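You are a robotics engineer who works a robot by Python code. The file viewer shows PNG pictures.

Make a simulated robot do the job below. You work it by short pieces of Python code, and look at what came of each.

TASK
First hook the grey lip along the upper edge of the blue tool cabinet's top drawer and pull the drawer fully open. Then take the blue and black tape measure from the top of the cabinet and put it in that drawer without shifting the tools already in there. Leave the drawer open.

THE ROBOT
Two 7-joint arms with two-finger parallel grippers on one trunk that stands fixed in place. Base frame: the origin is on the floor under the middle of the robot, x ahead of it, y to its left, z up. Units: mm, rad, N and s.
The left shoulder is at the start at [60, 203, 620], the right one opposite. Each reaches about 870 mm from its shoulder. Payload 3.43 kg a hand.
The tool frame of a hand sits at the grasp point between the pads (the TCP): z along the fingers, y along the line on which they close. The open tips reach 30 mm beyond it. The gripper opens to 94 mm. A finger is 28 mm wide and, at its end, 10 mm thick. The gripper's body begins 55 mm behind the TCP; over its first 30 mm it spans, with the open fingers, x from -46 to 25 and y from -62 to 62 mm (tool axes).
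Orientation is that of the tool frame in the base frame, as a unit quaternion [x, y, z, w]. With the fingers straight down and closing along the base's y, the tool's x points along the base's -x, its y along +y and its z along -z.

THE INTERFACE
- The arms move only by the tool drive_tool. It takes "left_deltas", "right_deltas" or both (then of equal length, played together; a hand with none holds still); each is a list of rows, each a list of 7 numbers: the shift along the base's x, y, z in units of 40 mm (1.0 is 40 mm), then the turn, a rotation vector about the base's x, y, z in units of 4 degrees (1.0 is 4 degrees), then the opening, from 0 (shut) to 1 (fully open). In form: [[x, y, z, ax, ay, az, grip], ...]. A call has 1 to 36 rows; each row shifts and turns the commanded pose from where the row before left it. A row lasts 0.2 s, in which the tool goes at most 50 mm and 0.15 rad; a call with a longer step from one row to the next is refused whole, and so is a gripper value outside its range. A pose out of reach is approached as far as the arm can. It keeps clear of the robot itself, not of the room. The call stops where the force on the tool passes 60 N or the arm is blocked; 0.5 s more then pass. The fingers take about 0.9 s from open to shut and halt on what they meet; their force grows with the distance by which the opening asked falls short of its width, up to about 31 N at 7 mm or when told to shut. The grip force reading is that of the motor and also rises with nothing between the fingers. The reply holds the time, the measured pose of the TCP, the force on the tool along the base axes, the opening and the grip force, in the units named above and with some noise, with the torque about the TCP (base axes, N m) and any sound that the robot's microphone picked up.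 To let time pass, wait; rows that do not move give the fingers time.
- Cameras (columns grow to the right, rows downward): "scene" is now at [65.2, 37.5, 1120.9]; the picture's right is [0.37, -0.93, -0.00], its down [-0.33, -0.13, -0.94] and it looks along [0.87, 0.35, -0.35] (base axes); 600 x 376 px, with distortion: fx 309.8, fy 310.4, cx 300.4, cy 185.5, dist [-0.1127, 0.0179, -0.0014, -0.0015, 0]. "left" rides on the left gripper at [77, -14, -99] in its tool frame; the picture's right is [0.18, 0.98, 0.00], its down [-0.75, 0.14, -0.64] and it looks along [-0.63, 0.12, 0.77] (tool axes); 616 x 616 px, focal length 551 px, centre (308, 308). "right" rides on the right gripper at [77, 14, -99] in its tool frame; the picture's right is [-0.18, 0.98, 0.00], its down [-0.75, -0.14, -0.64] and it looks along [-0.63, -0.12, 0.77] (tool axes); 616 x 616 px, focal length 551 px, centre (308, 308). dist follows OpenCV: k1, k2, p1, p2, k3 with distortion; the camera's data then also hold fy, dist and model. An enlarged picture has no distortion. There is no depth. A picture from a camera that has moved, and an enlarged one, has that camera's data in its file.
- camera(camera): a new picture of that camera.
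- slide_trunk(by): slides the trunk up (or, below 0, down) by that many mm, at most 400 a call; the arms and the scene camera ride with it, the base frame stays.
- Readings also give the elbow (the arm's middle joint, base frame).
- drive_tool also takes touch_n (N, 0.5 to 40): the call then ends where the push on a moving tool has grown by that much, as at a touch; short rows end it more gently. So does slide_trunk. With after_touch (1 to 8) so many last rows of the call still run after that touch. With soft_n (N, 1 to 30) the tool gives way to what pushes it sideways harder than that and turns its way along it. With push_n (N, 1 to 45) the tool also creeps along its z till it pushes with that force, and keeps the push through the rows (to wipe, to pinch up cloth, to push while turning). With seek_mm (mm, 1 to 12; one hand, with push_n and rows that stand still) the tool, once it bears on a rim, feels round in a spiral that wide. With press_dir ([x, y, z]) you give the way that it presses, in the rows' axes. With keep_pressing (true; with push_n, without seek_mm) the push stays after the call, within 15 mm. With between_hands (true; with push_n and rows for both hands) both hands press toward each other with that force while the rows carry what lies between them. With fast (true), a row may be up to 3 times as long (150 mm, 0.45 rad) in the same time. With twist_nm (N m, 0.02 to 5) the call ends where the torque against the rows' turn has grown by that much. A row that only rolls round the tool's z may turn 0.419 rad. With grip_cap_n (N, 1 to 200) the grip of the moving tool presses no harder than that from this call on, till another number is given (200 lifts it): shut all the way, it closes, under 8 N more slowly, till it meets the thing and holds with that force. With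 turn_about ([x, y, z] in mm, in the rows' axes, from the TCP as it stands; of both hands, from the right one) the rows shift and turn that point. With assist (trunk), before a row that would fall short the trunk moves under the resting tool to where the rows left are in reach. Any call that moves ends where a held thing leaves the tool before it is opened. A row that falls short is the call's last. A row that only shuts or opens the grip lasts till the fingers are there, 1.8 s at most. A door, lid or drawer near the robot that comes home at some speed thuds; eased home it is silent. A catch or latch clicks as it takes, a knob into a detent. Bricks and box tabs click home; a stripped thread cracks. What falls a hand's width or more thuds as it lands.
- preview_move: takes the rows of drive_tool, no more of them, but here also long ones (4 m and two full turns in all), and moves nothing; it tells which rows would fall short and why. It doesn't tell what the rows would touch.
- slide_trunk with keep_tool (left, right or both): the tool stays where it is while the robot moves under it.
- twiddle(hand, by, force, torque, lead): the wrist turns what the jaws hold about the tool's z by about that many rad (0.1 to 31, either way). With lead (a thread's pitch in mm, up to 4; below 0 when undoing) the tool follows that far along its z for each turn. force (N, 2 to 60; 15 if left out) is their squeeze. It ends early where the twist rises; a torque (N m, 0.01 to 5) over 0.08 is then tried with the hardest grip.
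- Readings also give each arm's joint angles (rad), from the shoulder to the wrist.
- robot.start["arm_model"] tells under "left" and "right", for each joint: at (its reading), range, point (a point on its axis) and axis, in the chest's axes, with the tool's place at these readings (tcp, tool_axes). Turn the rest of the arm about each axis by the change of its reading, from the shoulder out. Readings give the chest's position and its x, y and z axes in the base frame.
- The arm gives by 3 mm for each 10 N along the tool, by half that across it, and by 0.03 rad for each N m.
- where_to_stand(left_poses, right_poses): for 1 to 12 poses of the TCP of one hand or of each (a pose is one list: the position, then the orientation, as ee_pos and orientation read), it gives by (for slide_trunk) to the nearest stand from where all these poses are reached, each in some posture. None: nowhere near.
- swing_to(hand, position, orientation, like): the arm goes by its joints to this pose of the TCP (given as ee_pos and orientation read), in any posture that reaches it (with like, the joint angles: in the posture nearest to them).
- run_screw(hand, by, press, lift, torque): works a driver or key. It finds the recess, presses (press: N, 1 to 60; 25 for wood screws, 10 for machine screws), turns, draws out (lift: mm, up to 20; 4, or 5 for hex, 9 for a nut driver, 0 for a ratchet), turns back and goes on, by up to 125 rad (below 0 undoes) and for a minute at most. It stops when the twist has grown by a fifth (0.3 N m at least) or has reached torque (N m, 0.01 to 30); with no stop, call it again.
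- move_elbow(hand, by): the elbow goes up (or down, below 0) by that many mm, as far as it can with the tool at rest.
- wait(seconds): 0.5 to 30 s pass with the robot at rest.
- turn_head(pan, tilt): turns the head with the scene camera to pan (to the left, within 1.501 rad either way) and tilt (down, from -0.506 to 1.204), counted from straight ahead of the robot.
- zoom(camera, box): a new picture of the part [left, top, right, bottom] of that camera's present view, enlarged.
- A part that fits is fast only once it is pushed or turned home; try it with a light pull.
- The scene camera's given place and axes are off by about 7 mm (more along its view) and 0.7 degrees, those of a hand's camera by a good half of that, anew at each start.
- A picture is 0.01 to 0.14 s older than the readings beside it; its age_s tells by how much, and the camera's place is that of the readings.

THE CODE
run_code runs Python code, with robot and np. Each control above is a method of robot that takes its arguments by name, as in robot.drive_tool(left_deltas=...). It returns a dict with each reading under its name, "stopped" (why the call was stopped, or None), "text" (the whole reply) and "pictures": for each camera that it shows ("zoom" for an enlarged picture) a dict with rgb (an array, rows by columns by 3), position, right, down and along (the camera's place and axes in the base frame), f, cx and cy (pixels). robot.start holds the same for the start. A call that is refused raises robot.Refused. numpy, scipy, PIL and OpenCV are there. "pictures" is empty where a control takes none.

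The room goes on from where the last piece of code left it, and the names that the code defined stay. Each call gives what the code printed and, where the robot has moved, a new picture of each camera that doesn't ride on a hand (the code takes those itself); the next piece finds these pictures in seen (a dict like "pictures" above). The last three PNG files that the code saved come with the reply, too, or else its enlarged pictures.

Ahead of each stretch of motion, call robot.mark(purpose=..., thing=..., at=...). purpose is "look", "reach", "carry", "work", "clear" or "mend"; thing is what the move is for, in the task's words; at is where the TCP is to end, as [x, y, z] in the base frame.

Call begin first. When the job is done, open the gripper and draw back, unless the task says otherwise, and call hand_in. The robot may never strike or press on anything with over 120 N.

Request:
begin()

```text
The code runs in /workdir/runs/start0.
time: 0.0
left_ee_pos: [320.4, 202.5, 884.8]
left_orientation: [0.0, 1.0, 0.0, -0.001]
left_force: [0.0, 0.2, -0.9]
left_ft_torque: [0.0, 0.0, 0.01]
left_width: 93.9
left_grasp_force: 0.0
left_joint angles: [0.269, -0.138, 0.702, 1.473, -0.244, 1.911, 0.356]
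left_elbow: [49.5, 295.3, 951.1]
right_ee_pos: [425.3, -203.0, 857.4]
right_orientation: [-0.001, 1.0, 0.001, -0.001]
right_force: [-0.1, -0.1, -0.4]
right_ft_torque: [0.07, -0.01, 0.0]
right_width: 93.8
right_grasp_force: 0.0
right_joint angles: [-0.374, 0.145, 0.026, 1.279, -0.339, 1.843, 0.33]
right_elbow: [135.8, -287.1, 946.3]
trunk travel left (down, up): [-175.0, 75.0]
chest position: [1.1, 0.8, 618.4]
chest axes: [[1.0, 0.0, -0.0015], [0.0, 1.0, 0.0], [0.0015, 0.0, 1.0]]
head pan, tilt: [0.38, 0.358]
at 0 s; pictures: scene
```

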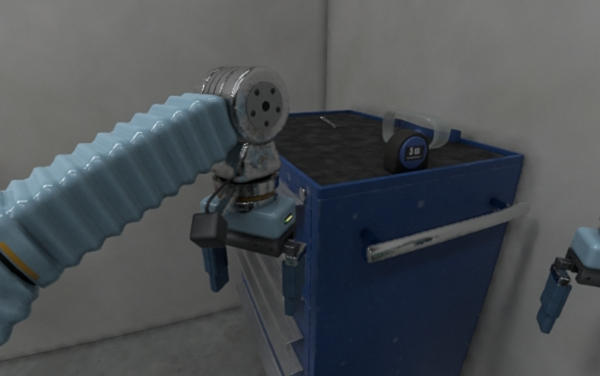

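```python
from PIL import Image
import json
print({k:v for k,v in robot.start.items() if k not in('pictures','text')})
def save(p,name):
    Image.fromarray(p['rgb']).save(name)
def meta(p): return {k:v for k,v in p.items() if k!='rgb'}
s0=robot.start['pictures']['scene']; print(meta(s0))
r=robot.camera(camera='left'); L0=r['pictures']['left']; save(L0,'L0.png'); print(meta(L0))
r=robot.camera(camera='right'); R0=r['pictures']['right']; save(R0,'R0.png'); print(meta(R0))
r=robot.zoom(camera='scene',box=[200,80,540,376]); Z0=r['pictures']['zoom']; save(Z0,'Z0.png'); print(meta(Z0))
```

```text
{'stopped': None, 'time': 0.0, 'left_ee_pos': [320.4, 202.5, 884.8], 'left_orientation': [0.0, 1.0, 0.0, -0.001], 'left_force': [0.0, 0.2, -0.9], 'left_ft_torque': [0.0, 0.0, 0.01], 'left_width': 93.9, 'left_grasp_force': 0.0, 'left_joint angles': [0.269, -0.138, 0.702, 1.473, -0.244, 1.911, 0.356], 'left_elbow': [49.5, 295.3, 951.1], 'right_ee_pos': [425.3, -203.0, 857.4], 'right_orientation': [-0.001, 1.0, 0.001, -0.001], 'right_force': [-0.1, -0.1, -0.4], 'right_ft_torque': [0.07, -0.01, 0.0], 'right_width': 93.8, 'right_grasp_force': 0.0, 'right_joint angles': [-0.374, 0.145, 0.026, 1.279, -0.339, 1.843, 0.33], 'right_elbow': [135.8, -287.1, 946.3], 'trunk travel left (down, up)': [-175.0, 75.0], 'chest position': [1.1, 0.8, 618.4], 'chest axes': [[1.0, 0.0, -0.0015], [0.0, 1.0, 0.0], [0.0015, 0.0, 1.0]], 'head pan, tilt': [0.38, 0.358], 'arm_model': {'left': {'at': [0.26843, -0.13806, 0.70145, 1.47306, -0.24382, 1.91096, 0.35587], 'range': [[-2.25147, 2.25147], [-1.46608, 2.05949], [-2.56563, 2.56563], [0.03491, 2.56563], [-2.86234, 2.86234], [-2.00713, 2.00713], [-3.00197, 3.00197]], 'point': [[59.3, 147.3, -150.9], [59.0, 202.8, 1.2], [45.2, 234.2, 98.2], [45.9, 294.4, 333.7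], [127.3, 273.5, 401.0], [317.5, 202.8, 473.3], [317.7, 202.8, 403.3]], 'axis': [[-0.0014, 0.3429, 0.9394], [-0.2647, 0.9057, -0.331], [0.1342, -0.3053, -0.9428], [0.414, 0.8816, -0.2266], [-0.883, 0.3284, -0.3355], [0.3483, 0.9374, 0.0008], [-0.0022, -0.0001, 1.0]], 'slides': [False, False, False, False, False, False, False], 'tcp': [318.0, 202.8, 268.3], 'tool_axes': [[-1.0, 0.0, -0.0022], [0.0, 1.0, 0.0001], [0.0022, 0.0001, -1.0]]}, 'right': {'at': [-0.37437, 0.14434, 0.02688, 1.27985, -0.33807, 1.84307, 0.32987], 'range': [[-2.25147, 2.25147], [-1.46608, 2.05949], [-2.56563, 2.56563], [0.03491, 2.56563], [-2.86234, 2.86234], [-2.00713, 2.00713], [-3.00197, 3.00197]], 'point': [[59.3, -147.3, -150.9], [59.0, -202.8, 1.2], [72.7, -232.7, 98.7], [137.8, -287.3, 326.4], [225.2, -270.1, 387.0], [421.3, -202.9, 445.4], [421.5, -202.9, 375.4]], 'axis': [[0.0014, 0.3429, -0.9394], [-0.3662, 0.8743, 0.3186], [0.1325, -0.2899, 0.9479], [-0.3907, 0.8636, 0.3188], [0.9106, 0.312, 0.2709], [-0.324, 0.946, -0.0005], [0.002, 0.0002, -1.0]], 'slides': [False, False, False, False, False, False, False], 'tcp': [421.8, -202.8, 240.4], 'tool_axes': [[-1.0, 0.0, -0.002], [0.0, 1.0, 0.0002], [0.002, 0.0002, -1.0]]}}}
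{'position': array([  65.2,   37.5, 1120.9]), 'right': array([ 3.719e-01, -9.283e-01, -5.000e-04]), 'down': array([-0.3271, -0.1305, -0.9359]), 'along': array([ 0.8687,  0.3483, -0.3522]), 'f': 309.8, 'cx': 300.4, 'cy': 185.5, 'fy': 310.4, 'dist': array([-0.1127,  0.0179, -0.0014, -0.0015,  0.    ]), 'model': 'radial', 'age_s': 0.052}
{'position': array([243.1, 187.4, 983.8]), 'right': array([-0.1844,  0.9829, -0.    ]), 'down': array([0.7539, 0.1414, 0.6416]), 'along': array([ 0.6306,  0.1182, -0.7671]), 'f': 551.1, 'cx': 308.0, 'cy': 308.0, 'age_s': 0.04}
{'position': array([ 347. , -188. ,  956.7]), 'right': array([ 1.839e-01,  9.829e-01, -9.000e-04]), 'down': array([ 0.7547, -0.1406,  0.6409]), 'along': array([ 0.6298, -0.1185, -0.7677]), 'f': 551.1, 'cx': 308.0, 'cy': 308.0, 'age_s': 0.05}
{'position': array([  65.2,   37.5, 1120.9]), 'right': array([ 3.719e-01, -9.283e-01, -5.000e-04]), 'down': array([-0.3271, -0.1305, -0.9359]), 'along': array([ 0.8687,  0.3483, -0.3522]), 'f': 352.7, 'cx': 205.4, 'cy': 130.4, 'age_s': 0.052}
at 0 s; pictures: L0.png, R0.png, Z0.png
```

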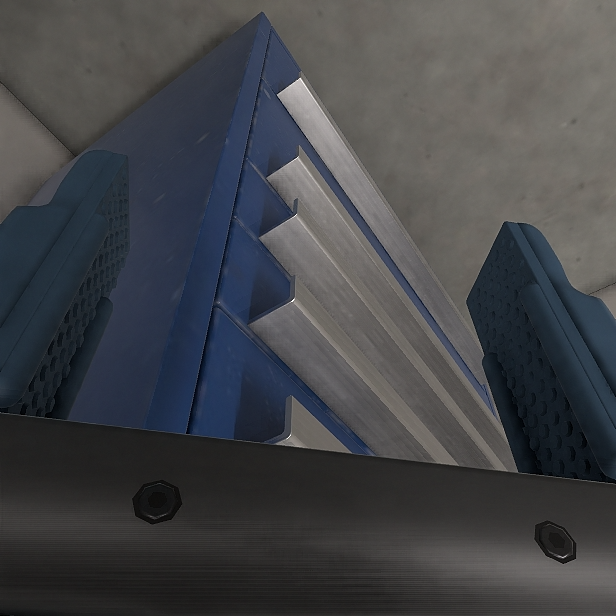

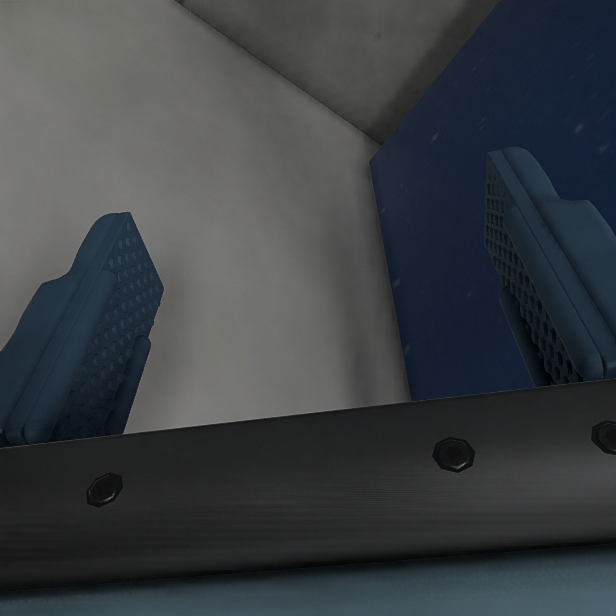

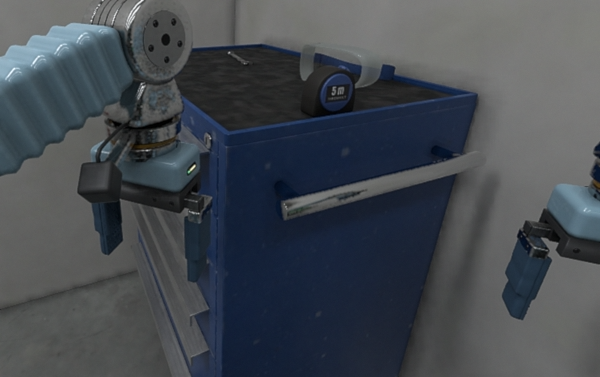

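```python
r=robot.zoom(camera='scene',box=[270,140,370,240]); Z1=r['pictures']['zoom']; save(Z1,'Z1.png'); print(meta(Z1), Z1['rgb'].shape)
r=robot.zoom(camera='scene',box=[220,240,356,376]); Z2=r['pictures']['zoom']; save(Z2,'Z2.png'); print(meta(Z2))
r=robot.zoom(camera='scene',box=[370,95,470,195]); Z3=r['pictures']['zoom']; save(Z3,'Z3.png'); print(meta(Z3))
```

```text
{'position': array([  65.2,   37.5, 1120.9]), 'right': array([ 3.719e-01, -9.283e-01, -5.000e-04]), 'down': array([-0.3271, -0.1305, -0.9359]), 'along': array([ 0.8687,  0.3483, -0.3522]), 'f': 1157.7, 'cx': 225.4, 'cy': 170.9, 'age_s': 0.052} (377, 600, 3)
{'position': array([  65.2,   37.5, 1120.9]), 'right': array([ 3.719e-01, -9.283e-01, -5.000e-04]), 'down': array([-0.3271, -0.1305, -0.9359]), 'along': array([ 0.8687,  0.3483, -0.3522]), 'f': 797.8, 'cx': 333.2, 'cy': -140.8, 'age_s': 0.052}
{'position': array([  65.2,   37.5, 1120.9]), 'right': array([ 3.719e-01, -9.283e-01, -5.000e-04]), 'down': array([-0.3271, -0.1305, -0.9359]), 'along': array([ 0.8687,  0.3483, -0.3522]), 'f': 1118.1, 'cx': -147.4, 'cy': 340.6, 'age_s': 0.052}
at 0 s; pictures: Z1.png, Z2.png, Z3.png
```

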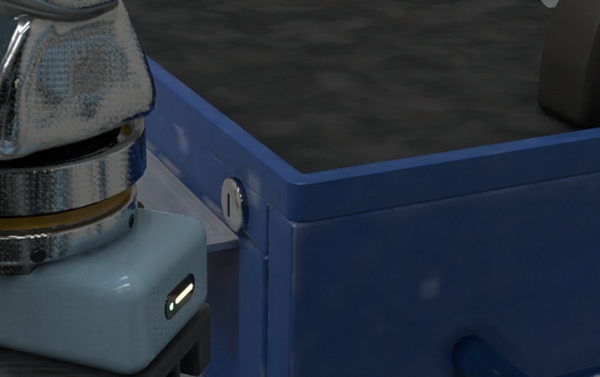

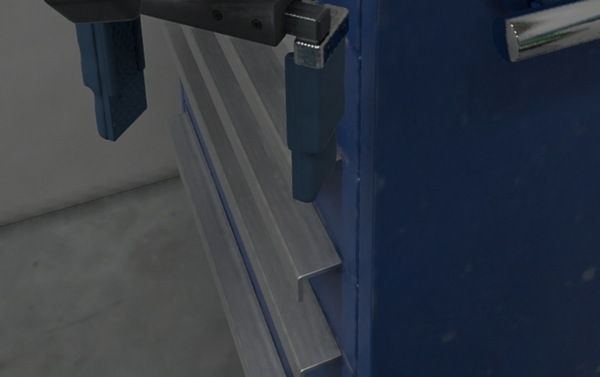

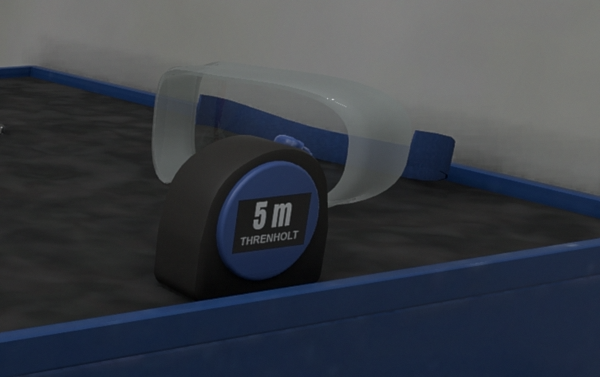

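```python
import cv2
def ray(p,u,v):
    if 'dist' in p:
        K=np.array([[p['f'],0,p['cx']],[0,p.get('fy',p['f']),p['cy']],[0,0,1]])
        x,y=cv2.undistortPoints(np.array([[[u,v]]],float),K,np.array(p['dist'],float))[0,0]
    else:
        x=(u-p['cx'])/p['f']; y=(v-p['cy'])/p['f']
    d=np.array(p['along'])+x*np.array(p['right'])+y*np.array(p['down'])
    return np.array(p['position'],float), d/np.linalg.norm(d)
def tri(*obs):
    A=np.zeros((3,3));b=np.zeros(3);rs=[]
    for p,u,v in obs:
        o,d=ray(p,u,v);M=np.eye(3)-np.outer(d,d);A+=M;b+=M@o;rs.append((o,M))
    X=np.linalg.solve(A,b)
    return X.round(1),[round(float(np.linalg.norm(M@(X-o))),1) for o,M in rs]
def onz(p,u,v,z):
    o,d=ray(p,u,v);return (o+d*(z-o[2])/d[2]).round(1)
def onplane(p,u,v,P,n):
    o,d=ray(p,u,v);return (o+d*np.dot(np.array(P)-o,n)/np.dot(d,n)).round(1)
def proj(p,X):
    X=np.array(X,float)-p['position']
    x=X@p['right']/(X@p['along']);y=X@p['down']/(X@p['along'])
    if 'dist' in p:
        k1,k2,p1,p2,k3=p['dist'];r2=x*x+y*y;c=1+k1*r2+k2*r2*r2
        x,y=x*c+2*p1*x*y+p2*(r2+2*x*x),y*c+p1*(r2+2*y*y)+2*p2*x*y
    return np.array([p['cx']+p['f']*x,p['cy']+p.get('fy',p['f'])*y]).round(1)
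r=robot.zoom(camera='left',box=[180,260,380,460]); ZL1=r['pictures']['zoom']; save(ZL1,'ZL1.png'); print(meta(ZL1))
r=robot.zoom(camera='left',box=[200,0,460,260]); ZL2=r['pictures']['zoom']; save(ZL2,'ZL2.png'); print(meta(ZL2))
for n,(u,v) in dict(A=(301,76),B=(299,155),C=(296,213),D=(294,299),E=(289,433)).items():
    print(n,tri((L0,u,v),(Z2,299,278)),tri((L0,u,v),(Z2,302,372)))
print(onz(L0,263,12,0),onz(L0,263,12,100),onz(R0,370,162,0),onz(R0,370,162,100))
```

```text
{'position': array([243.1, 187.4, 983.8]), 'right': array([-0.1844,  0.9829, -0.    ]), 'down': array([0.7539, 0.1414, 0.6416]), 'along': array([ 0.6306,  0.1182, -0.7671]), 'f': 1697.3, 'cx': 394.2, 'cy': 147.8, 'age_s': 0.04}
{'position': array([243.1, 187.4, 983.8]), 'right': array([-0.1844,  0.9829, -0.    ]), 'down': array([0.7539, 0.1414, 0.6416]), 'along': array([ 0.6306,  0.1182, -0.7671]), 'f': 1305.6, 'cx': 255.9, 'cy': 729.7, 'age_s': 0.04}
A (array([313.2, 177.7, 795.9]), [22.0, 22.0]) (array([343.2, 186.4, 691.2]), [17.7, 17.7])
B (array([366.4, 193.7, 733. ]), [14.4, 14.4]) (array([430.2, 212. , 574.8]), [4.1, 4.1])
C (array([429.8, 211.8, 664.8]), [3.5, 3.5]) (array([510.4, 233.4, 488.5]), [16.2, 16.2])
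D (array([489.1, 226.7, 636.2]), [25.3, 25.3]) (array([378.9, 190. , 739.3]), [52.0, 52.0])
E (array([241.4, 151.3, 947.4]), [48.6, 48.6]) (array([ 161.2,  127.3, 1016.4]), [55.6, 55.6])
[456.1 153.8  -0. ] [434.5 157.2 100. ] [ 806.7 -158.1    0. ] [ 758.7 -161.2  100. ]
at 0 s; pictures: ZL1.png, ZL2.png
```

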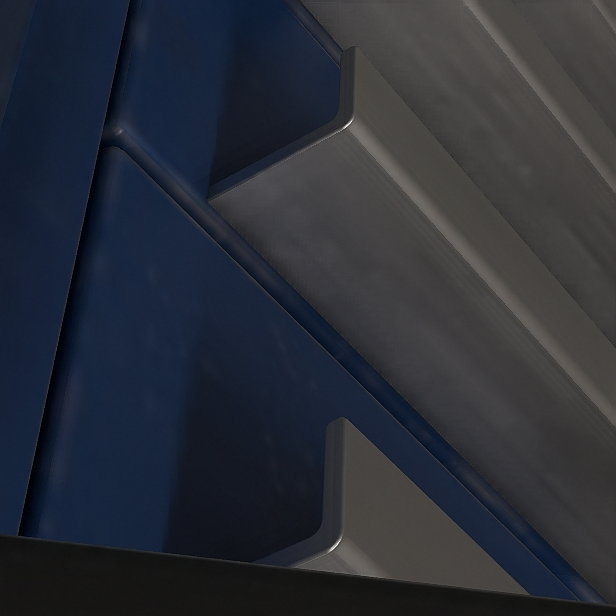

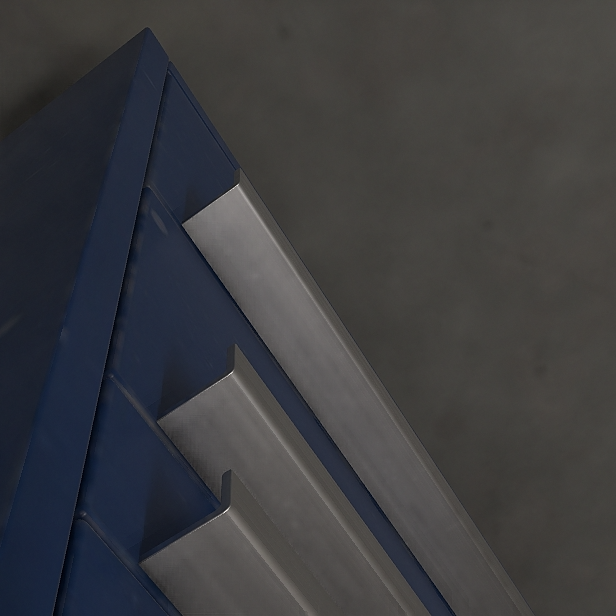

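```python
def on_vert(p,u,v,xy):
    o,d=ray(p,u,v); t=np.dot(np.array(xy)-o[:2],d[:2])/np.dot(d[:2],d[:2]); return (o+t*d).round(1)
for n,(u,v) in dict(A=(301,76),B=(299,155),C=(296,213),D=(294,299),E=(289,433)).items():
    print(n,on_vert(L0,u,v,(430,212)))
# lip D in ZL1
for n,(u,v) in dict(Dc=(352,122),Dt=(355,47),Ec=(342,543),Et=(344,418)).items():
    print(n,on_vert(ZL1,u,v,(430,212)))
zD=on_vert(ZL1,352,122,(430,212))[2]
a=onz(ZL1,352,122,zD);b=onz(ZL1,209,199,zD);c=onz(ZL1,470,478,zD);print(a,b,c, np.degrees(np.arctan2(*(c-b)[1::-1])),np.degrees(np.arctan2(*(a-b)[1::-1])),np.linalg.norm(a-b))
print('top lip root scene',ray(Z1,239,240))
for z in (930,950,970):
    P=[onz(s0,*uv,z) for uv in [(321,187),(523,154),(350,110)]]
    print(z,P,np.degrees(np.arctan2(*(P[1]-P[0])[1::-1])),np.degrees(np.arctan2(*(P[2]-P[1])[1::-1])),np.linalg.norm(P[1]-P[0]),np.linalg.norm(P[2]-P[1]))
```

```text
A [429.6 214.7 370.8]
B [429.5 215.  568.4]
C [429.7 214.2 659.3]
D [429.6 214.6 751. ]
E [429.7 214.3 840.3]
Dc [429.6 214.8 751.5]
Dt [429.6 214.9 729.4]
Ec [429.5 215.2 841.9]
Et [429.6 214.9 819.8]
[429.6 214.8 751.5] [452.3 192.1 751.5] [521.2 256.  751.5] 42.843797855230974 134.99999999999997 32.102647865869265
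top lip root scene (array([  65.2,   37.5, 1120.9]), array([ 0.85197127,  0.3289979 , -0.40731478]))
930 [array([542.4, 190.5, 930. ]), array([ 966.2, -228.1,  930. ]), array([1636.6,  395.9,  930. ])] -44.64632684075354 42.9470130384909 595.6781009907953 915.8668898917571
950 [array([492.4, 174.4, 950. ]), array([ 871.8, -200.3,  950. ]), array([1472. ,  358.4,  950. ])] -44.642903226478985 42.94912481092006 533.2395803013876 819.991298734322
970 [array([442.4, 158.4, 970. ]), array([ 777.4, -172.5,  970. ]), array([1307.4,  320.8,  970. ])] -44.6472297228026 42.946003864582856 470.87133062016 724.0475744037819
at 0 s; pictures: none, as the robot has not moved
```

```python
th=np.radians(43.5); A=np.array([np.cos(th),np.sin(th),0]); N=np.array([-np.sin(th),np.cos(th),0]); Zv=np.array([0,0,1.])
O=np.array([430,213,0.])-32*N   # drawer front plane at the lip's near end
def cab(X): X=np.array(X,float)-O; return np.array([X@A,X@N,X[2]]).round(1)
def base(a,n,z): return O+a*A+n*N+z*Zv
# vertical corner edge: seen in L0 and in scene
o1,d1=ray(L0,263,12); o1b,d1b=ray(L0,146,425); o2,d2=ray(Z1,293,225); o2b,d2b=ray(Z2,374,300)
def x2(o1,d1,o2,d2):
    t=np.linalg.solve(np.array([d1[:2],-d2[:2]]).T,o2[:2]-o1[:2]); return o1+t[0]*d1,o2+t[1]*d2
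for a_,b_ in [((o1,d1),(o2,d2)),((o1b,d1b),(o2b,d2b)),((o1b,d1b),(o2,d2))]:
    p,q=x2(*a_,*b_); print(p.round(1),q.round(1),cab(p))
print('front plane pts L', cab(onplane(ZL1,108,140,O,N)),cab(onplane(ZL1,20,535,O,N)),cab(onplane(L0,146,425,O,N)))
print('Z1',[cab(onplane(Z1,*uv,O,N)) for uv in [(239,240),(268,255),(293,225),(300,182),(232,205),(148,152)]])
print('Z2',[cab(onplane(Z2,*uv,O,N)) for uv in [(341,263),(341,357),(358,300),(374,300)]],[cab(onplane(Z2,*uv,O+32*N,N)) for uv in [(299,278),(299,301),(302,372),(172,116)]])
for z in (945,955,965):
    print(z,[(onz(Z3,*uv,z),cab(onz(Z3,*uv,z))) for uv in [(155,277),(200,301),(322,281)]])
r=robot.zoom(camera='scene',box=[378,120,438,180]); Z4=r['pictures']['zoom']; save(Z4,'Z4.png')
r=robot.zoom(camera='scene',box=[270,90,400,170]); Z5=r['pictures']['zoom']; save(Z5,'Z5.png')
```

```text
[430.7 157.8 117.5] [430.7 157.8 955.5] [-37.5  -8.5 117.5]
[431.5 156.  843.1] [431.5 156.  670.4] [-38.1 -10.4 843.1]
[427.4 156.7 846.2] [427.4 156.7 957. ] [-40.6  -7.1 846.2]
front plane pts L [-23.8   0.  759.6] [-25.3   0.  843.5] [-45.9   0.  852.7]
Z1 [array([ -7.1,  -0. , 938.4]), array([-34.9,   0. , 944. ]), array([-55.6,  -0. , 964.1]), array([-60.3,   0. , 981.6]), array([1.000e-01, 0.000e+00, 9.503e+02]), array([106. ,   0. , 936.9])]
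Z2 [array([ -6.8,  -0. , 674.6]), array([ -7.5,  -0. , 586.6]), array([-35.9,   0. , 672.6]), array([-59.9,   0. , 698.6])] [array([-12.4,  32. , 680.2]), array([-11.4,  32.1, 658.8]), array([-14.6,  32. , 596.3]), array([513.8,  32. , 420.8])]
945 [(array([646.2,  99. , 945. ]), array([  78.4, -199.5,  945. ])), (array([614.,  73., 945.]), array([  37.1, -196.2,  945. ])), (array([671.2,  17.5, 945. ]), array([  40.4, -275.8,  945. ]))]
955 [(array([613.1,  95.5, 955. ]), array([  51.9, -179.3,  955. ])), (array([582.8,  71. , 955. ]), array([  13.1, -176.2,  955. ])), (array([636.8,  18.6, 955. ]), array([  16.2, -251.4,  955. ]))]
965 [(array([580.1,  92.1, 965. ]), array([  25.7, -159. ,  965. ])), (array([551.6,  69. , 965. ]), array([ -10.9, -156.2,  965. ])), (array([602.3,  19.7, 965. ]), array([  -8.1, -226.8,  965. ]))]
at 0 s; pictures: Z4.png, Z5.png
```

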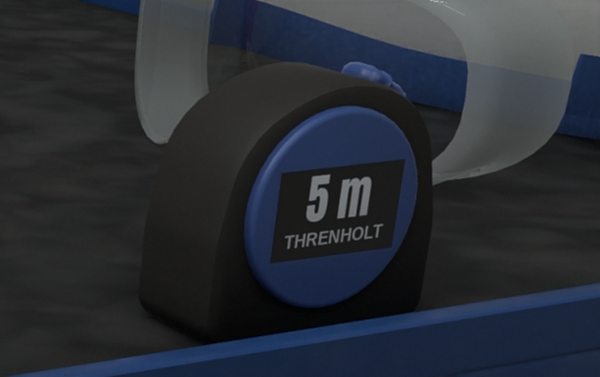

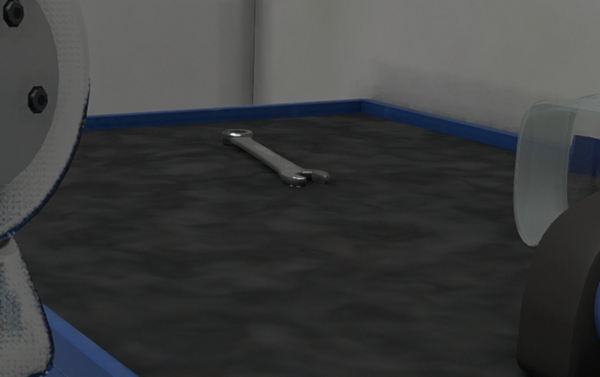

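```python
from scipy.spatial.transform import Rotation as Rot
def draw(p,pts,name,scale=2):
    im=cv2.resize(p['rgb'],None,fx=scale,fy=scale,interpolation=cv2.INTER_CUBIC).copy()
    im=np.clip(im.astype(float)*1.6,0,255).astype(np.uint8)
    for X in pts:
        u,v=(proj(p,X)+0.5)*scale-0.5
        cv2.circle(im,(int(round(u)),int(round(v))),2,(255,0,0),-1)
    Image.fromarray(im).save(name)
r=robot.zoom(camera='scene',box=[195,230,320,325]); Z6=r['pictures']['zoom']
T=np.array(robot.start['left_ee_pos'])
pts=[T+[dx,s*dy,-30] for dx in(-14,14) for dy in (47,57) for s in (1,-1)]
draw(Z6,pts,'a.png')
r=robot.zoom(camera='scene',box=[520,260,600,345]); Z7=r['pictures']['zoom']
T2=np.array(robot.start['right_ee_pos'])
draw(Z7,[T2+[dx,s*dy,-30] for dx in(-14,14) for dy in (47,57) for s in (1,-1)],'b.png')
draw(L0,pts,'c.png',scale=1.5)
```

```text
at 0 s; pictures: a.png, b.png, c.png
```

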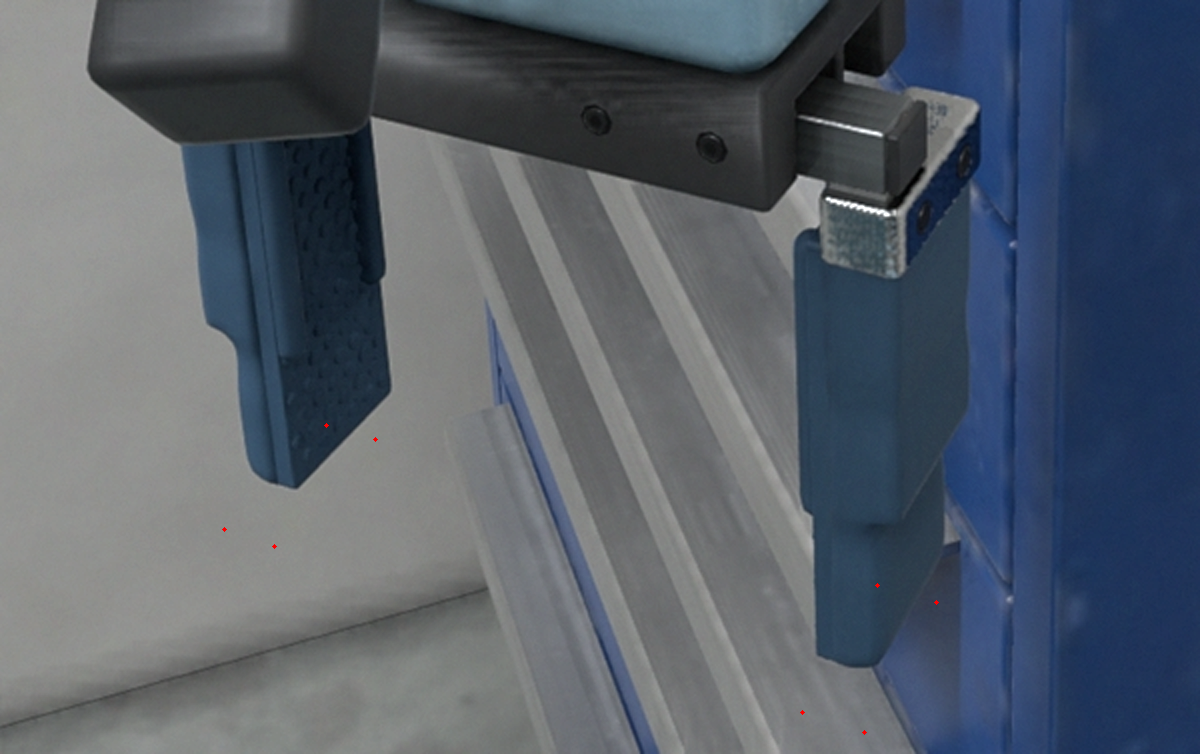

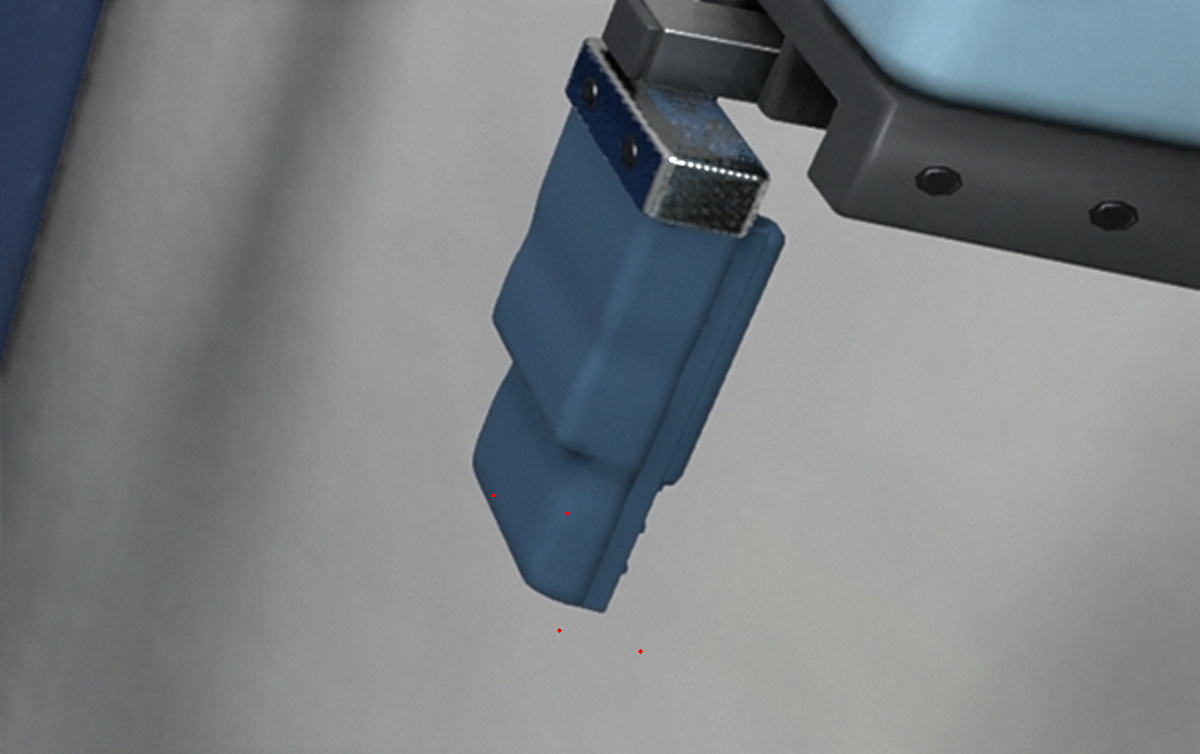

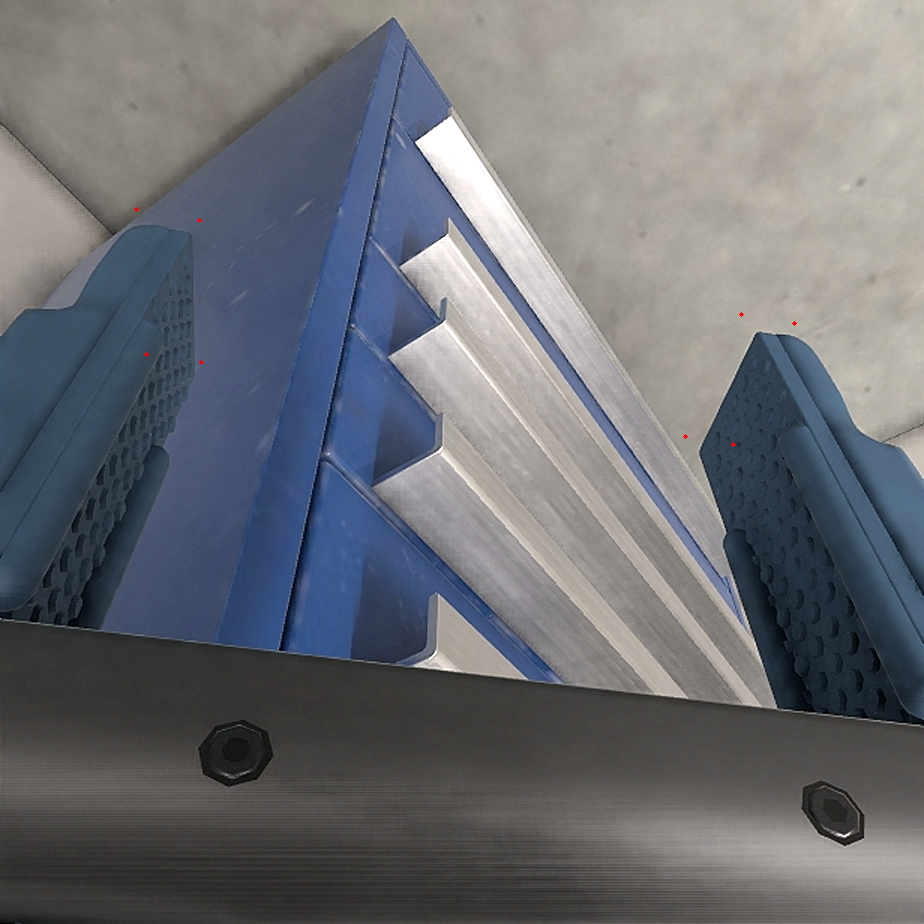

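```python
from scipy.optimize import least_squares
def corr(p,c):
    # c: shift (right,down,along) mm and turn (deg) in the camera's own axes
    B=np.array([p['right'],p['down'],p['along']]).T
    B2=B@Rot.from_rotvec(np.radians(c[3:6])).as_matrix()
    q=dict(p); q['position']=np.array(p['position'])+B@c[:3]; q['right'],q['down'],q['along']=B2.T; return q
def res_pt(p,uv,X):
    o,d=ray(p,*uv); v=X-o; v=v/np.linalg.norm(v); e=v-d
    return [e@p['right'],e@p['down']]
def res_ln(p,uv,X,D):
    o,d=ray(p,*uv); n=np.cross(X-o,D); n/=np.linalg.norm(n); return [n@d]
names=['ox','oy','th','dep','fl','zA','zB','zC','zD','zE','zT','ac','nc','ztop','zbot','tip','hw','D','Lc','ae']
x0=dict(ox=452,oy=190,th=43.5,dep=32,fl=22,zA=370,zB=568,zC=660,zD=751,zE=842,zT=934,ac=-40,nc=-8,ztop=970,zbot=110,tip=26,hw=13,D=460,Lc=700,ae=-24)
extra=[]
def model(x):
    P=dict(zip(names,x[:len(names)])); k=len(names)
    C=dict(s=x[k:k+6],l=x[k+6:k+12],r=x[k+12:k+18])
    t=np.radians(P['th']);a=np.array([np.cos(t),np.sin(t),0]);n=np.array([-np.sin(t),np.cos(t),0]);o=np.array([P['ox'],P['oy'],0])
    return P,C,a,n,(lambda aa,nn,z:o+aa*a+nn*n+z*Zv)
def resid(x):
    P,C,a,n,B=model(x); R=[]
    def pt(p,c,uv,X,s=1.): R.extend(np.array(res_pt(corr(p,C[c]),uv,X))/(0.0015*s))
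    def ln(p,c,uv,X,D,s=1.): R.extend(np.array(res_ln(corr(p,C[c]),uv,X,D))/(0.0015*s))
    d=P['dep'];f=P['fl']
    pt(ZL1,'l',(354,121),B(0,d,P['zD']));pt(ZL1,'l',(356,47),B(0,d,P['zD']-f));pt(ZL1,'l',(209,199),B(0,0,P['zD']))
    pt(ZL1,'l',(343,544),B(0,d,P['zE']),1.5);pt(ZL1,'l',(345,418),B(0,d,P['zE']-f))
    ln(ZL1,'l',(470,478),B(0,0,P['zD']),a);ln(ZL1,'l',(528,594),B(0,d,P['zE']-f),a);ln(ZL1,'l',(615,340),B(0,d,P['zD']-f),a,2)
    pt(ZL2,'l',(230,508),B(0,d,P['zC']));pt(ZL2,'l',(231,469),B(0,d,P['zC']-f));pt(ZL2,'l',(141,563),B(0,0,P['zC']))
    pt(ZL2,'l',(234,371),B(0,d,P['zB']));pt(ZL2,'l',(235,344),B(0,d,P['zB']-f));pt(ZL2,'l',(158,422),B(0,0,P['zB']))
    pt(ZL2,'l',(239,181),B(0,d,P['zA']));pt(ZL2,'l',(182,224),B(0,0,P['zA']))
    ln(ZL2,'l',(527,615),B(0,d,P['zA']-f),a);ln(ZL2,'l',(447,615),B(0,0,P['zA']),a)
    pt(ZL2,'l',(148,27),B(P['ac'],P['nc'],P['zbot']));ln(L0,'l',(146,425),B(P['ac'],P['nc'],0),Zv,2)
    pt(Z2,'s',(299,277),B(0,d,P['zC']));pt(Z2,'s',(299,301),B(0,d,P['zC']-f));pt(Z2,'s',(341,263),B(0,0,P['zC']))
    pt(Z2,'s',(301,371),B(0,d,P['zB']));pt(Z2,'s',(341,357),B(0,0,P['zB']))
    pt(Z1,'s',(239,240),B(0,0,P['zT']));ln(Z1,'s',(148,152),B(0,0,P['zT']),a,2)
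    ln(Z1,'s',(293,225),B(P['ac'],P['nc'],0),Zv,2);ln(Z2,'s',(374,300),B(P['ac'],P['nc'],0),Zv,2)
    pt(Z1,'s',(300,183),B(P['ac'],P['nc'],P['ztop']),4)
    pt(Z0,'s',(477,94),B(P['ac'],P['nc']-P['D'],P['ztop']),3)
    ln(Z1,'s',(599,136),B(P['ac'],P['nc'],P['ztop']),n,3); ln(Z1,'s',(150,66),B(P['ac'],P['nc'],P['ztop']),a,3)
    pt(Z5,'s',(363,99),B(P['ac']+P['Lc'],P['nc']-P['D'],P['ztop']),3)
    pt(R0,'r',(370,162),B(P['ac'],P['nc']-P['D'],P['zbot']),2);ln(R0,'r',(411,400),B(P['ac'],P['nc']-P['D'],0),Zv,2)
    h=P['hw'];t=P['tip']
    for uv,X in [((757,332),[-h,47,-t]),((700,452),[h,47,-t]),((192,232),[-h,-47,-t]),((194,381),[h,-47,-t])]: pt(L0,'l',np.array(uv)/1.5,T+X,2)
    for uv,X in [((297,488),[-h,47,-t]),((390,391),[h,47,-t]),((819,657),[-h,-47,-t])]: pt(Z6,'s',np.array(uv)/2,T+X,2)
    pt(Z7,'s',(604/2,611/2),T2+[-h,47,-t],2)
    for uv,X in [((130,211),[-h,-47,-t]),((164,290),[h,-47,-t]),((487,152),[-h,47,-t]),((485,249),[h,47,-t])]: pt(R0,'r',uv,T2+X,2.5)
    for fn in extra: fn(P,B,a,n,pt,ln,R)
    R.append((P['zT']-P['zE']-(P['zE']-P['zD']))/3); R.append((P['ae']+24)/10)
    R.extend(C['s']/np.array([4,4,6,.45,.45,.45]));R.extend(C['l']/np.array([2.3,2.3,3.5,.25,.25,.25]));R.extend(C['r']/np.array([2.3,2.3,3.5,.25,.25,.25]))
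    return np.array(R)
xi=np.r_[[x0[k] for k in names],np.zeros(18)]
sol=least_squares(resid,xi,loss='soft_l1'); P,C,A,N,base=model(sol.x)
sd=np.sqrt(np.diag(np.linalg.inv(sol.jac.T@sol.jac)))
print({k:(round(v,1),round(s,1)) for (k,v),s in zip(P.items(),sd)});print({k:v.round(2) for k,v in C.items()});print(resid(sol.x).round(1))
```

```text
{'ox': (np.float64(459.3), np.float64(3.2)), 'oy': (np.float64(191.6), np.float64(0.7)), 'th': (np.float64(44.1), np.float64(0.3)), 'dep': (np.float64(33.2), np.float64(0.6)), 'fl': (np.float64(23.3), np.float64(0.7)), 'zA': (np.float64(351.5), np.float64(10.1)), 'zB': (np.float64(554.2), np.float64(6.9)), 'zC': (np.float64(647.2), np.float64(5.7)), 'zD': (np.float64(740.2), np.float64(4.6)), 'zE': (np.float64(833.4), np.float64(3.6)), 'zT': (np.float64(927.6), np.float64(3.4)), 'ac': (np.float64(-48.5), np.float64(2.4)), 'nc': (np.float64(-1.6), np.float64(2.1)), 'ztop': (np.float64(970.7), np.float64(3.5)), 'zbot': (np.float64(136.6), np.float64(14.1)), 'tip': (np.float64(27.4), np.float64(2.6)), 'hw': (np.float64(13.9), np.float64(0.3)), 'D': (np.float64(451.9), np.float64(3.6)), 'Lc': (np.float64(684.9), np.float64(14.3)), 'ae': (np.float64(-24.0), np.float64(10.0))}
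{'s': array([-0.03, -0.06, -7.64, -0.44, -0.23, -0.01]), 'l': array([-0.96, -1.91,  4.12,  0.06,  0.04, -0.01]), 'r': array([-0.51,  1.73, -2.52,  0.  , -0.12, -0.36])}
[-0.1  0.8  0.  -0.1 -0.2 -0.2 -0.3  0.1  0.2 -0.3  3.2 -0.5 -1.9  0.3
  0.5  0.3  0.4 -1.  -0.2  0.2  0.1  0.1 -0.3 -0.5 -0.9  0.4  1.  -0.2
 -0.2 -0.1  1.4 -0.5  0.1  0.2 -0.6  0.5 -0.2  0.6  0.5  0.  -0.5 -0.1
  0.3 -1.   0.   0.2 -0.5 -0.5  0.7 -0.6 -0.2  0.5  0.4 -0.2  0.  -0.
  0.2 -0.7 -0.1  0.3  0.3 -0.8 -0.6  0.8 -0.1  0.3  0.4 -1.   0.2  0.6
  0.6  0.1 -0.6 -0.4  0.6 -1.6 -0.4  0.2  0.2  0.8  0.2  0.2 -0.  -1.7
  0.3  0.  -0.  -0.  -1.3 -1.  -0.5 -0.  -0.4 -0.8  1.2  0.2  0.2 -0.
 -0.2  0.8 -0.7  0.  -0.5 -1.4]
at 0 s; pictures: none, as the robot has not moved
```

```python
O=base(0,0,0)
AM=robot.start['arm_model']
CH=np.array(robot.start['chest position']); CA=np.array(robot.start['chest axes']).T
def fk(q,hand='left',dz=0):
    m=AM[hand]; R=np.eye(3); t=np.zeros(3); pts=[]; axs=[]
    for i in range(7):
        p=R@np.array(m['point'][i])+t; ax=R@np.array(m['axis'][i]); pts.append(p); axs.append(ax)
        Ri=Rot.from_rotvec(ax/np.linalg.norm(ax)*(q[i]-m['at'][i])).as_matrix()
        R=Ri@R; t=Ri@(t-p)+p
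    ch=CH+[0,0,dz]
    return ch+CA@(R@np.array(m['tcp'])+t), CA@R@np.array(m['tool_axes']).T, [ch+CA@p for p in pts],[CA@a for a in axs]
def ik(pos,Rm,q0,hand='left',dz=0,it=60):
    q=np.array(q0,float); rg=np.array(AM[hand]['range'])
    for _ in range(it):
        p,R,pts,axs=fk(q,hand,dz)
        e=np.r_[(pos-p)/300,Rot.from_matrix(Rm@R.T).as_rotvec()]
        if np.linalg.norm(e)<1e-3: break
        J=np.array([np.r_[np.cross(a,p-c)/300,a] for a,c in zip(axs,pts)]).T
        w=np.ones(7)
        for k in range(3):
            Jw=J*w; dq=w*(Jw.T@np.linalg.solve(Jw@Jw.T+1e-3*np.eye(6),e))
            bad=((q+dq<rg[:,0]+.03)&(dq<0))|((q+dq>rg[:,1]-.03)&(dq>0))
            if not bad.any(): break
            w[bad]=0.0
        dq*=min(1,0.3/max(1e-9,np.abs(dq).max())); q=np.clip(q+dq,rg[:,0]+.02,rg[:,1]-.02)
    return q,np.linalg.norm(e)
def frame(z,y):
    z=np.array(z,float);z/=np.linalg.norm(z);y=np.array(y,float);y=y-z*(y@z);y/=np.linalg.norm(y);return np.array([np.cross(y,z),y,z]).T
def quat(R): return Rot.from_matrix(R).as_quat()
qL=np.array(robot.start['left_joint angles']); print(fk(qL)[0],fk(qL)[2][3])
rng=np.random.default_rng(0)
def allik(pos,Rm,hand='left',dz=0,n=25):
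    rg=np.array(AM[hand]['range']); out=[]
    for i in range(n):
        q,e=ik(pos,Rm,rng.uniform(rg[:,0],rg[:,1])*0.8,hand,dz)
        if e<2e-3: out.append(q)
    return out
def margin(q,hand='left'):
    rg=np.array(AM[hand]['range']); return np.minimum(q-rg[:,0],rg[:,1]-q).min()
np.set_printoptions(precision=2,suppress=True,linewidth=160)
def follow(poses,q,hand='left',dz=0,nsub=10):
    out=[];p0,R0_,_,_=fk(q,hand,dz)
    for p1,R1 in poses:
        rv=Rot.from_matrix(R1@R0_.T).as_rotvec(); worst=0; mm=9
        for s in np.linspace(0,1,nsub+1)[1:]:
            q,e=ik(p0+(p1-p0)*s,Rot.from_rotvec(rv*s).as_matrix()@R0_,q,hand,dz); worst=max(worst,e); mm=min(mm,margin(q,hand))
        out.append((q.copy(),worst,mm)); p0,R0_=p1,R1
    return out
for dz in (0,75):
  for yaw in (0,30,45):
    for sgn in (1,-1):
      for a0 in (120,270):
        ph=np.radians(38); yw=np.radians(yaw)
        h=-N*np.cos(yw)+A*np.sin(yw); z=h*np.cos(ph)+Zv*np.sin(ph); Rm=frame(z,sgn*Zv)
        sols=allik(base(a0,45,900),Rm,dz=dz,n=12); best=None
        for q in sols:
            o=follow([(base(a0,445,900),Rm)],q,dz=dz,nsub=6)[0]
            sc=min(o[2],margin(q)) if o[1]<3e-3 else -1
            if best is None or sc>best[0]: best=(sc,q,o[0])
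        print(dz,yaw,sgn,a0,None if best is None else (round(best[0],2),best[1],best[2],fk(best[1],dz=dz)[2][3].round(),fk(best[2],dz=dz)[2][3].round()))
```

```text
[319.53346515 203.62149197 886.21844478] [ 47.52807516 295.18102097 952.03742309]
0 0 1 120 (np.float64(0.07), array([ 1.58,  0.74,  1.68,  1.94, -1.55, -0.84, -0.97]), array([ 2.19,  1.21,  2.13,  1.5 , -2.49, -1.23,  0.21]), array([ 94., 507., 781.]), array([-95., 509., 658.]))
0 0 1 270 (np.float64(0.31), array([-1.94, -0.94, -1.66,  1.27, -2.08, -0.87, -0.46]), array([-1.55, -0.94, -1.66,  0.58, -2.21, -1.64,  0.28]), array([195., 504., 724.]), array([ 92., 535., 710.]))
0 0 -1 120 (np.float64(0.17), array([ 1.34,  1.39,  2.11,  1.94,  0.3 ,  0.19, -0.09]), array([2.08, 1.34, 2.3 , 1.5 , 0.4 , 1.14, 0.39]), array([168., 530., 585.]), array([-75., 521., 612.]))
0 0 -1 270 (np.float64(0.35), array([ 1.19,  0.89,  1.41,  1.27,  1.14,  0.92, -0.49]), array([1.59, 0.92, 1.4 , 0.58, 1.  , 1.66, 0.27]), array([194., 499., 737.]), array([ 92., 534., 714.]))
0 30 1 120 (np.float64(0.05), array([ 0.63, -0.03,  0.35,  2.19,  2.47,  1.35,  1.83]), array([-0.22, -0.13, -1.62,  1.82,  1.91,  1.96,  2.67]), array([ 88., 326., 941.]), array([ 23., 363., 923.]))
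0 30 1 270 (np.float64(0.24), array([ 0.76,  0.33,  0.43,  1.65, -0.88, -1.19, -1.16]), array([ 1.38,  0.36,  0.12,  1.27, -1.08, -1.76, -0.34]), array([174., 394., 884.]), array([ 94., 450., 858.]))
0 30 -1 120 (np.float64(0.33), array([-1.19, -0.16, -1.38,  2.19,  2.43,  1.23, -1.46]), array([-0.5 , -0.93, -1.15,  1.82,  1.24,  1.08, -0.48]), array([ 76., 375., 919.]), array([-157.,  426.,  769.]))
0 30 -1 270 (np.float64(0.12), array([-0.14,  1.66, -2.41,  1.65, -2.47,  1.41,  0.5 ]), array([ 0.67,  1.21, -2.13,  1.27, -2.28,  1.89,  0.73]), array([404., 181., 625.]), array([288., 457., 675.]))
0 45 1 120 (np.float64(0.15), array([-1.2 , -0.16, -1.27,  2.26, -0.38, -1.26, -1.82]), array([-0.59, -1.22, -0.92,  1.98, -1.98, -0.56, -0.67]), array([ 76., 372., 920.]), array([-186.,  437.,  681.]))
0 45 1 270 (np.float64(0.44), array([-1.81, -0.79, -1.6 ,  1.76, -0.71, -0.77, -2.11]), array([-0.97, -0.96, -1.28,  1.49, -1.93, -0.76, -0.67]), array([154., 501., 767.]), array([-66., 506., 729.]))
0 45 -1 120 (np.float64(0.22), array([ 0.03, -0.04, -0.13,  2.26, -0.36, -1.32,  1.49]), array([ 0.36, -0.2 , -1.03,  1.98, -1.16, -1.76,  2.47]), array([ 82., 327., 941.]), array([  3., 331., 935.]))
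0 45 -1 270 (np.float64(0.32), array([ 0.49,  0.27,  0.17,  1.76, -0.55, -1.19,  1.7 ]), array([ 1.1 ,  0.23, -0.23,  1.49, -0.91, -1.68,  2.61]), array([173., 364., 903.]), array([105., 414., 889.]))
75 0 1 120 (-1, array([ 1.01,  0.29,  0.61,  2.02, -1.26, -1.56, -1.01]), array([ 2.2 ,  0.59,  1.18,  1.54, -1.77, -1.96, -0.31]), array([145., 404., 962.]), array([-31., 472., 891.]))
75 0 1 270 (np.float64(0.35), array([-1.9 , -1.05, -1.7 ,  1.36, -2.1 , -0.92, -0.59]), array([-1.46, -1.03, -1.69,  0.76, -2.22, -1.66,  0.11]), array([191., 517., 759.]), array([ 65., 543., 755.]))
75 0 -1 120 (np.float64(0.07), array([ 1.44,  1.45,  1.94,  2.02,  0.74,  0.3 , -0.62]), array([2.16, 1.39, 2.12, 1.58, 0.49, 1.24, 0.19]), array([138., 534., 632.]), array([-100.,  508.,  669.]))
75 0 -1 270 (np.float64(0.13), array([-1.92, -1.33, -1.32,  1.36,  0.47,  0.71, -0.28]), array([-1.48, -1.2 , -1.25,  0.77,  0.48,  1.54,  0.25]), array([206., 516., 676.]), array([ 67., 548., 713.]))
75 30 1 120 (np.float64(0.05), array([ 0.53,  0.13,  0.19,  2.28, -0.72, -1.55, -1.45]), array([-0.56, -0.35, -1.85,  1.9 , -1.48, -1.84, -0.71]), array([132., 351., 998.]), array([-30., 405., 960.]))
75 30 1 270 (np.float64(0.19), array([ 1.36,  1.16,  1.66,  1.73, -1.35, -0.52, -1.74]), array([ 2.06,  1.01,  1.65,  1.36, -2.1 , -1.1 , -0.46]), array([161., 532., 722.]), array([-43., 523., 775.]))
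75 30 -1 120 None
75 30 -1 270 (np.float64(0.21), array([ 0.91,  0.46,  0.57,  1.73, -0.94, -1.28,  1.83]), array([ 1.53,  0.46,  0.32,  1.36, -1.21, -1.8 ,  2.63]), array([187., 427., 925.]), array([ 80., 475., 907.]))
75 45 1 120 (np.float64(0.06), array([-0.82,  1.58, -1.97,  2.36,  0.38, -1.62, -0.04]), array([ 0.68,  1.57, -2.25,  2.07,  1.19, -1.94,  1.13]), array([319.,  -7., 783.]), array([310., 434., 634.]))
75 45 1 270 (np.float64(0.11), array([ 1.34,  1.18,  1.67,  1.84, -0.84, -0.66, -2.41]), array([ 2.14,  1.14,  1.84,  1.57, -2.06, -0.75, -0.75]), array([168., 530., 719.]), array([-76., 517., 742.]))
75 45 -1 120 (np.float64(0.06), array([-0.74,  1.75, -2.07,  2.36, -2.7 ,  1.55,  0.14]), array([ 0.67,  1.56, -2.25,  2.07, -1.96,  1.95,  1.12]), array([333.,  -5., 726.]), array([311., 433., 637.]))
75 45 -1 270 (np.float64(0.25), array([ 0.7 ,  0.39,  0.36,  1.84, -0.61, -1.34,  1.57]), array([ 1.32,  0.33,  0.03,  1.57, -0.99, -1.76,  2.44]), array([194., 397., 948.]), array([ 97., 443., 940.]))
at 0 s; pictures: none, as the robot has not moved
```

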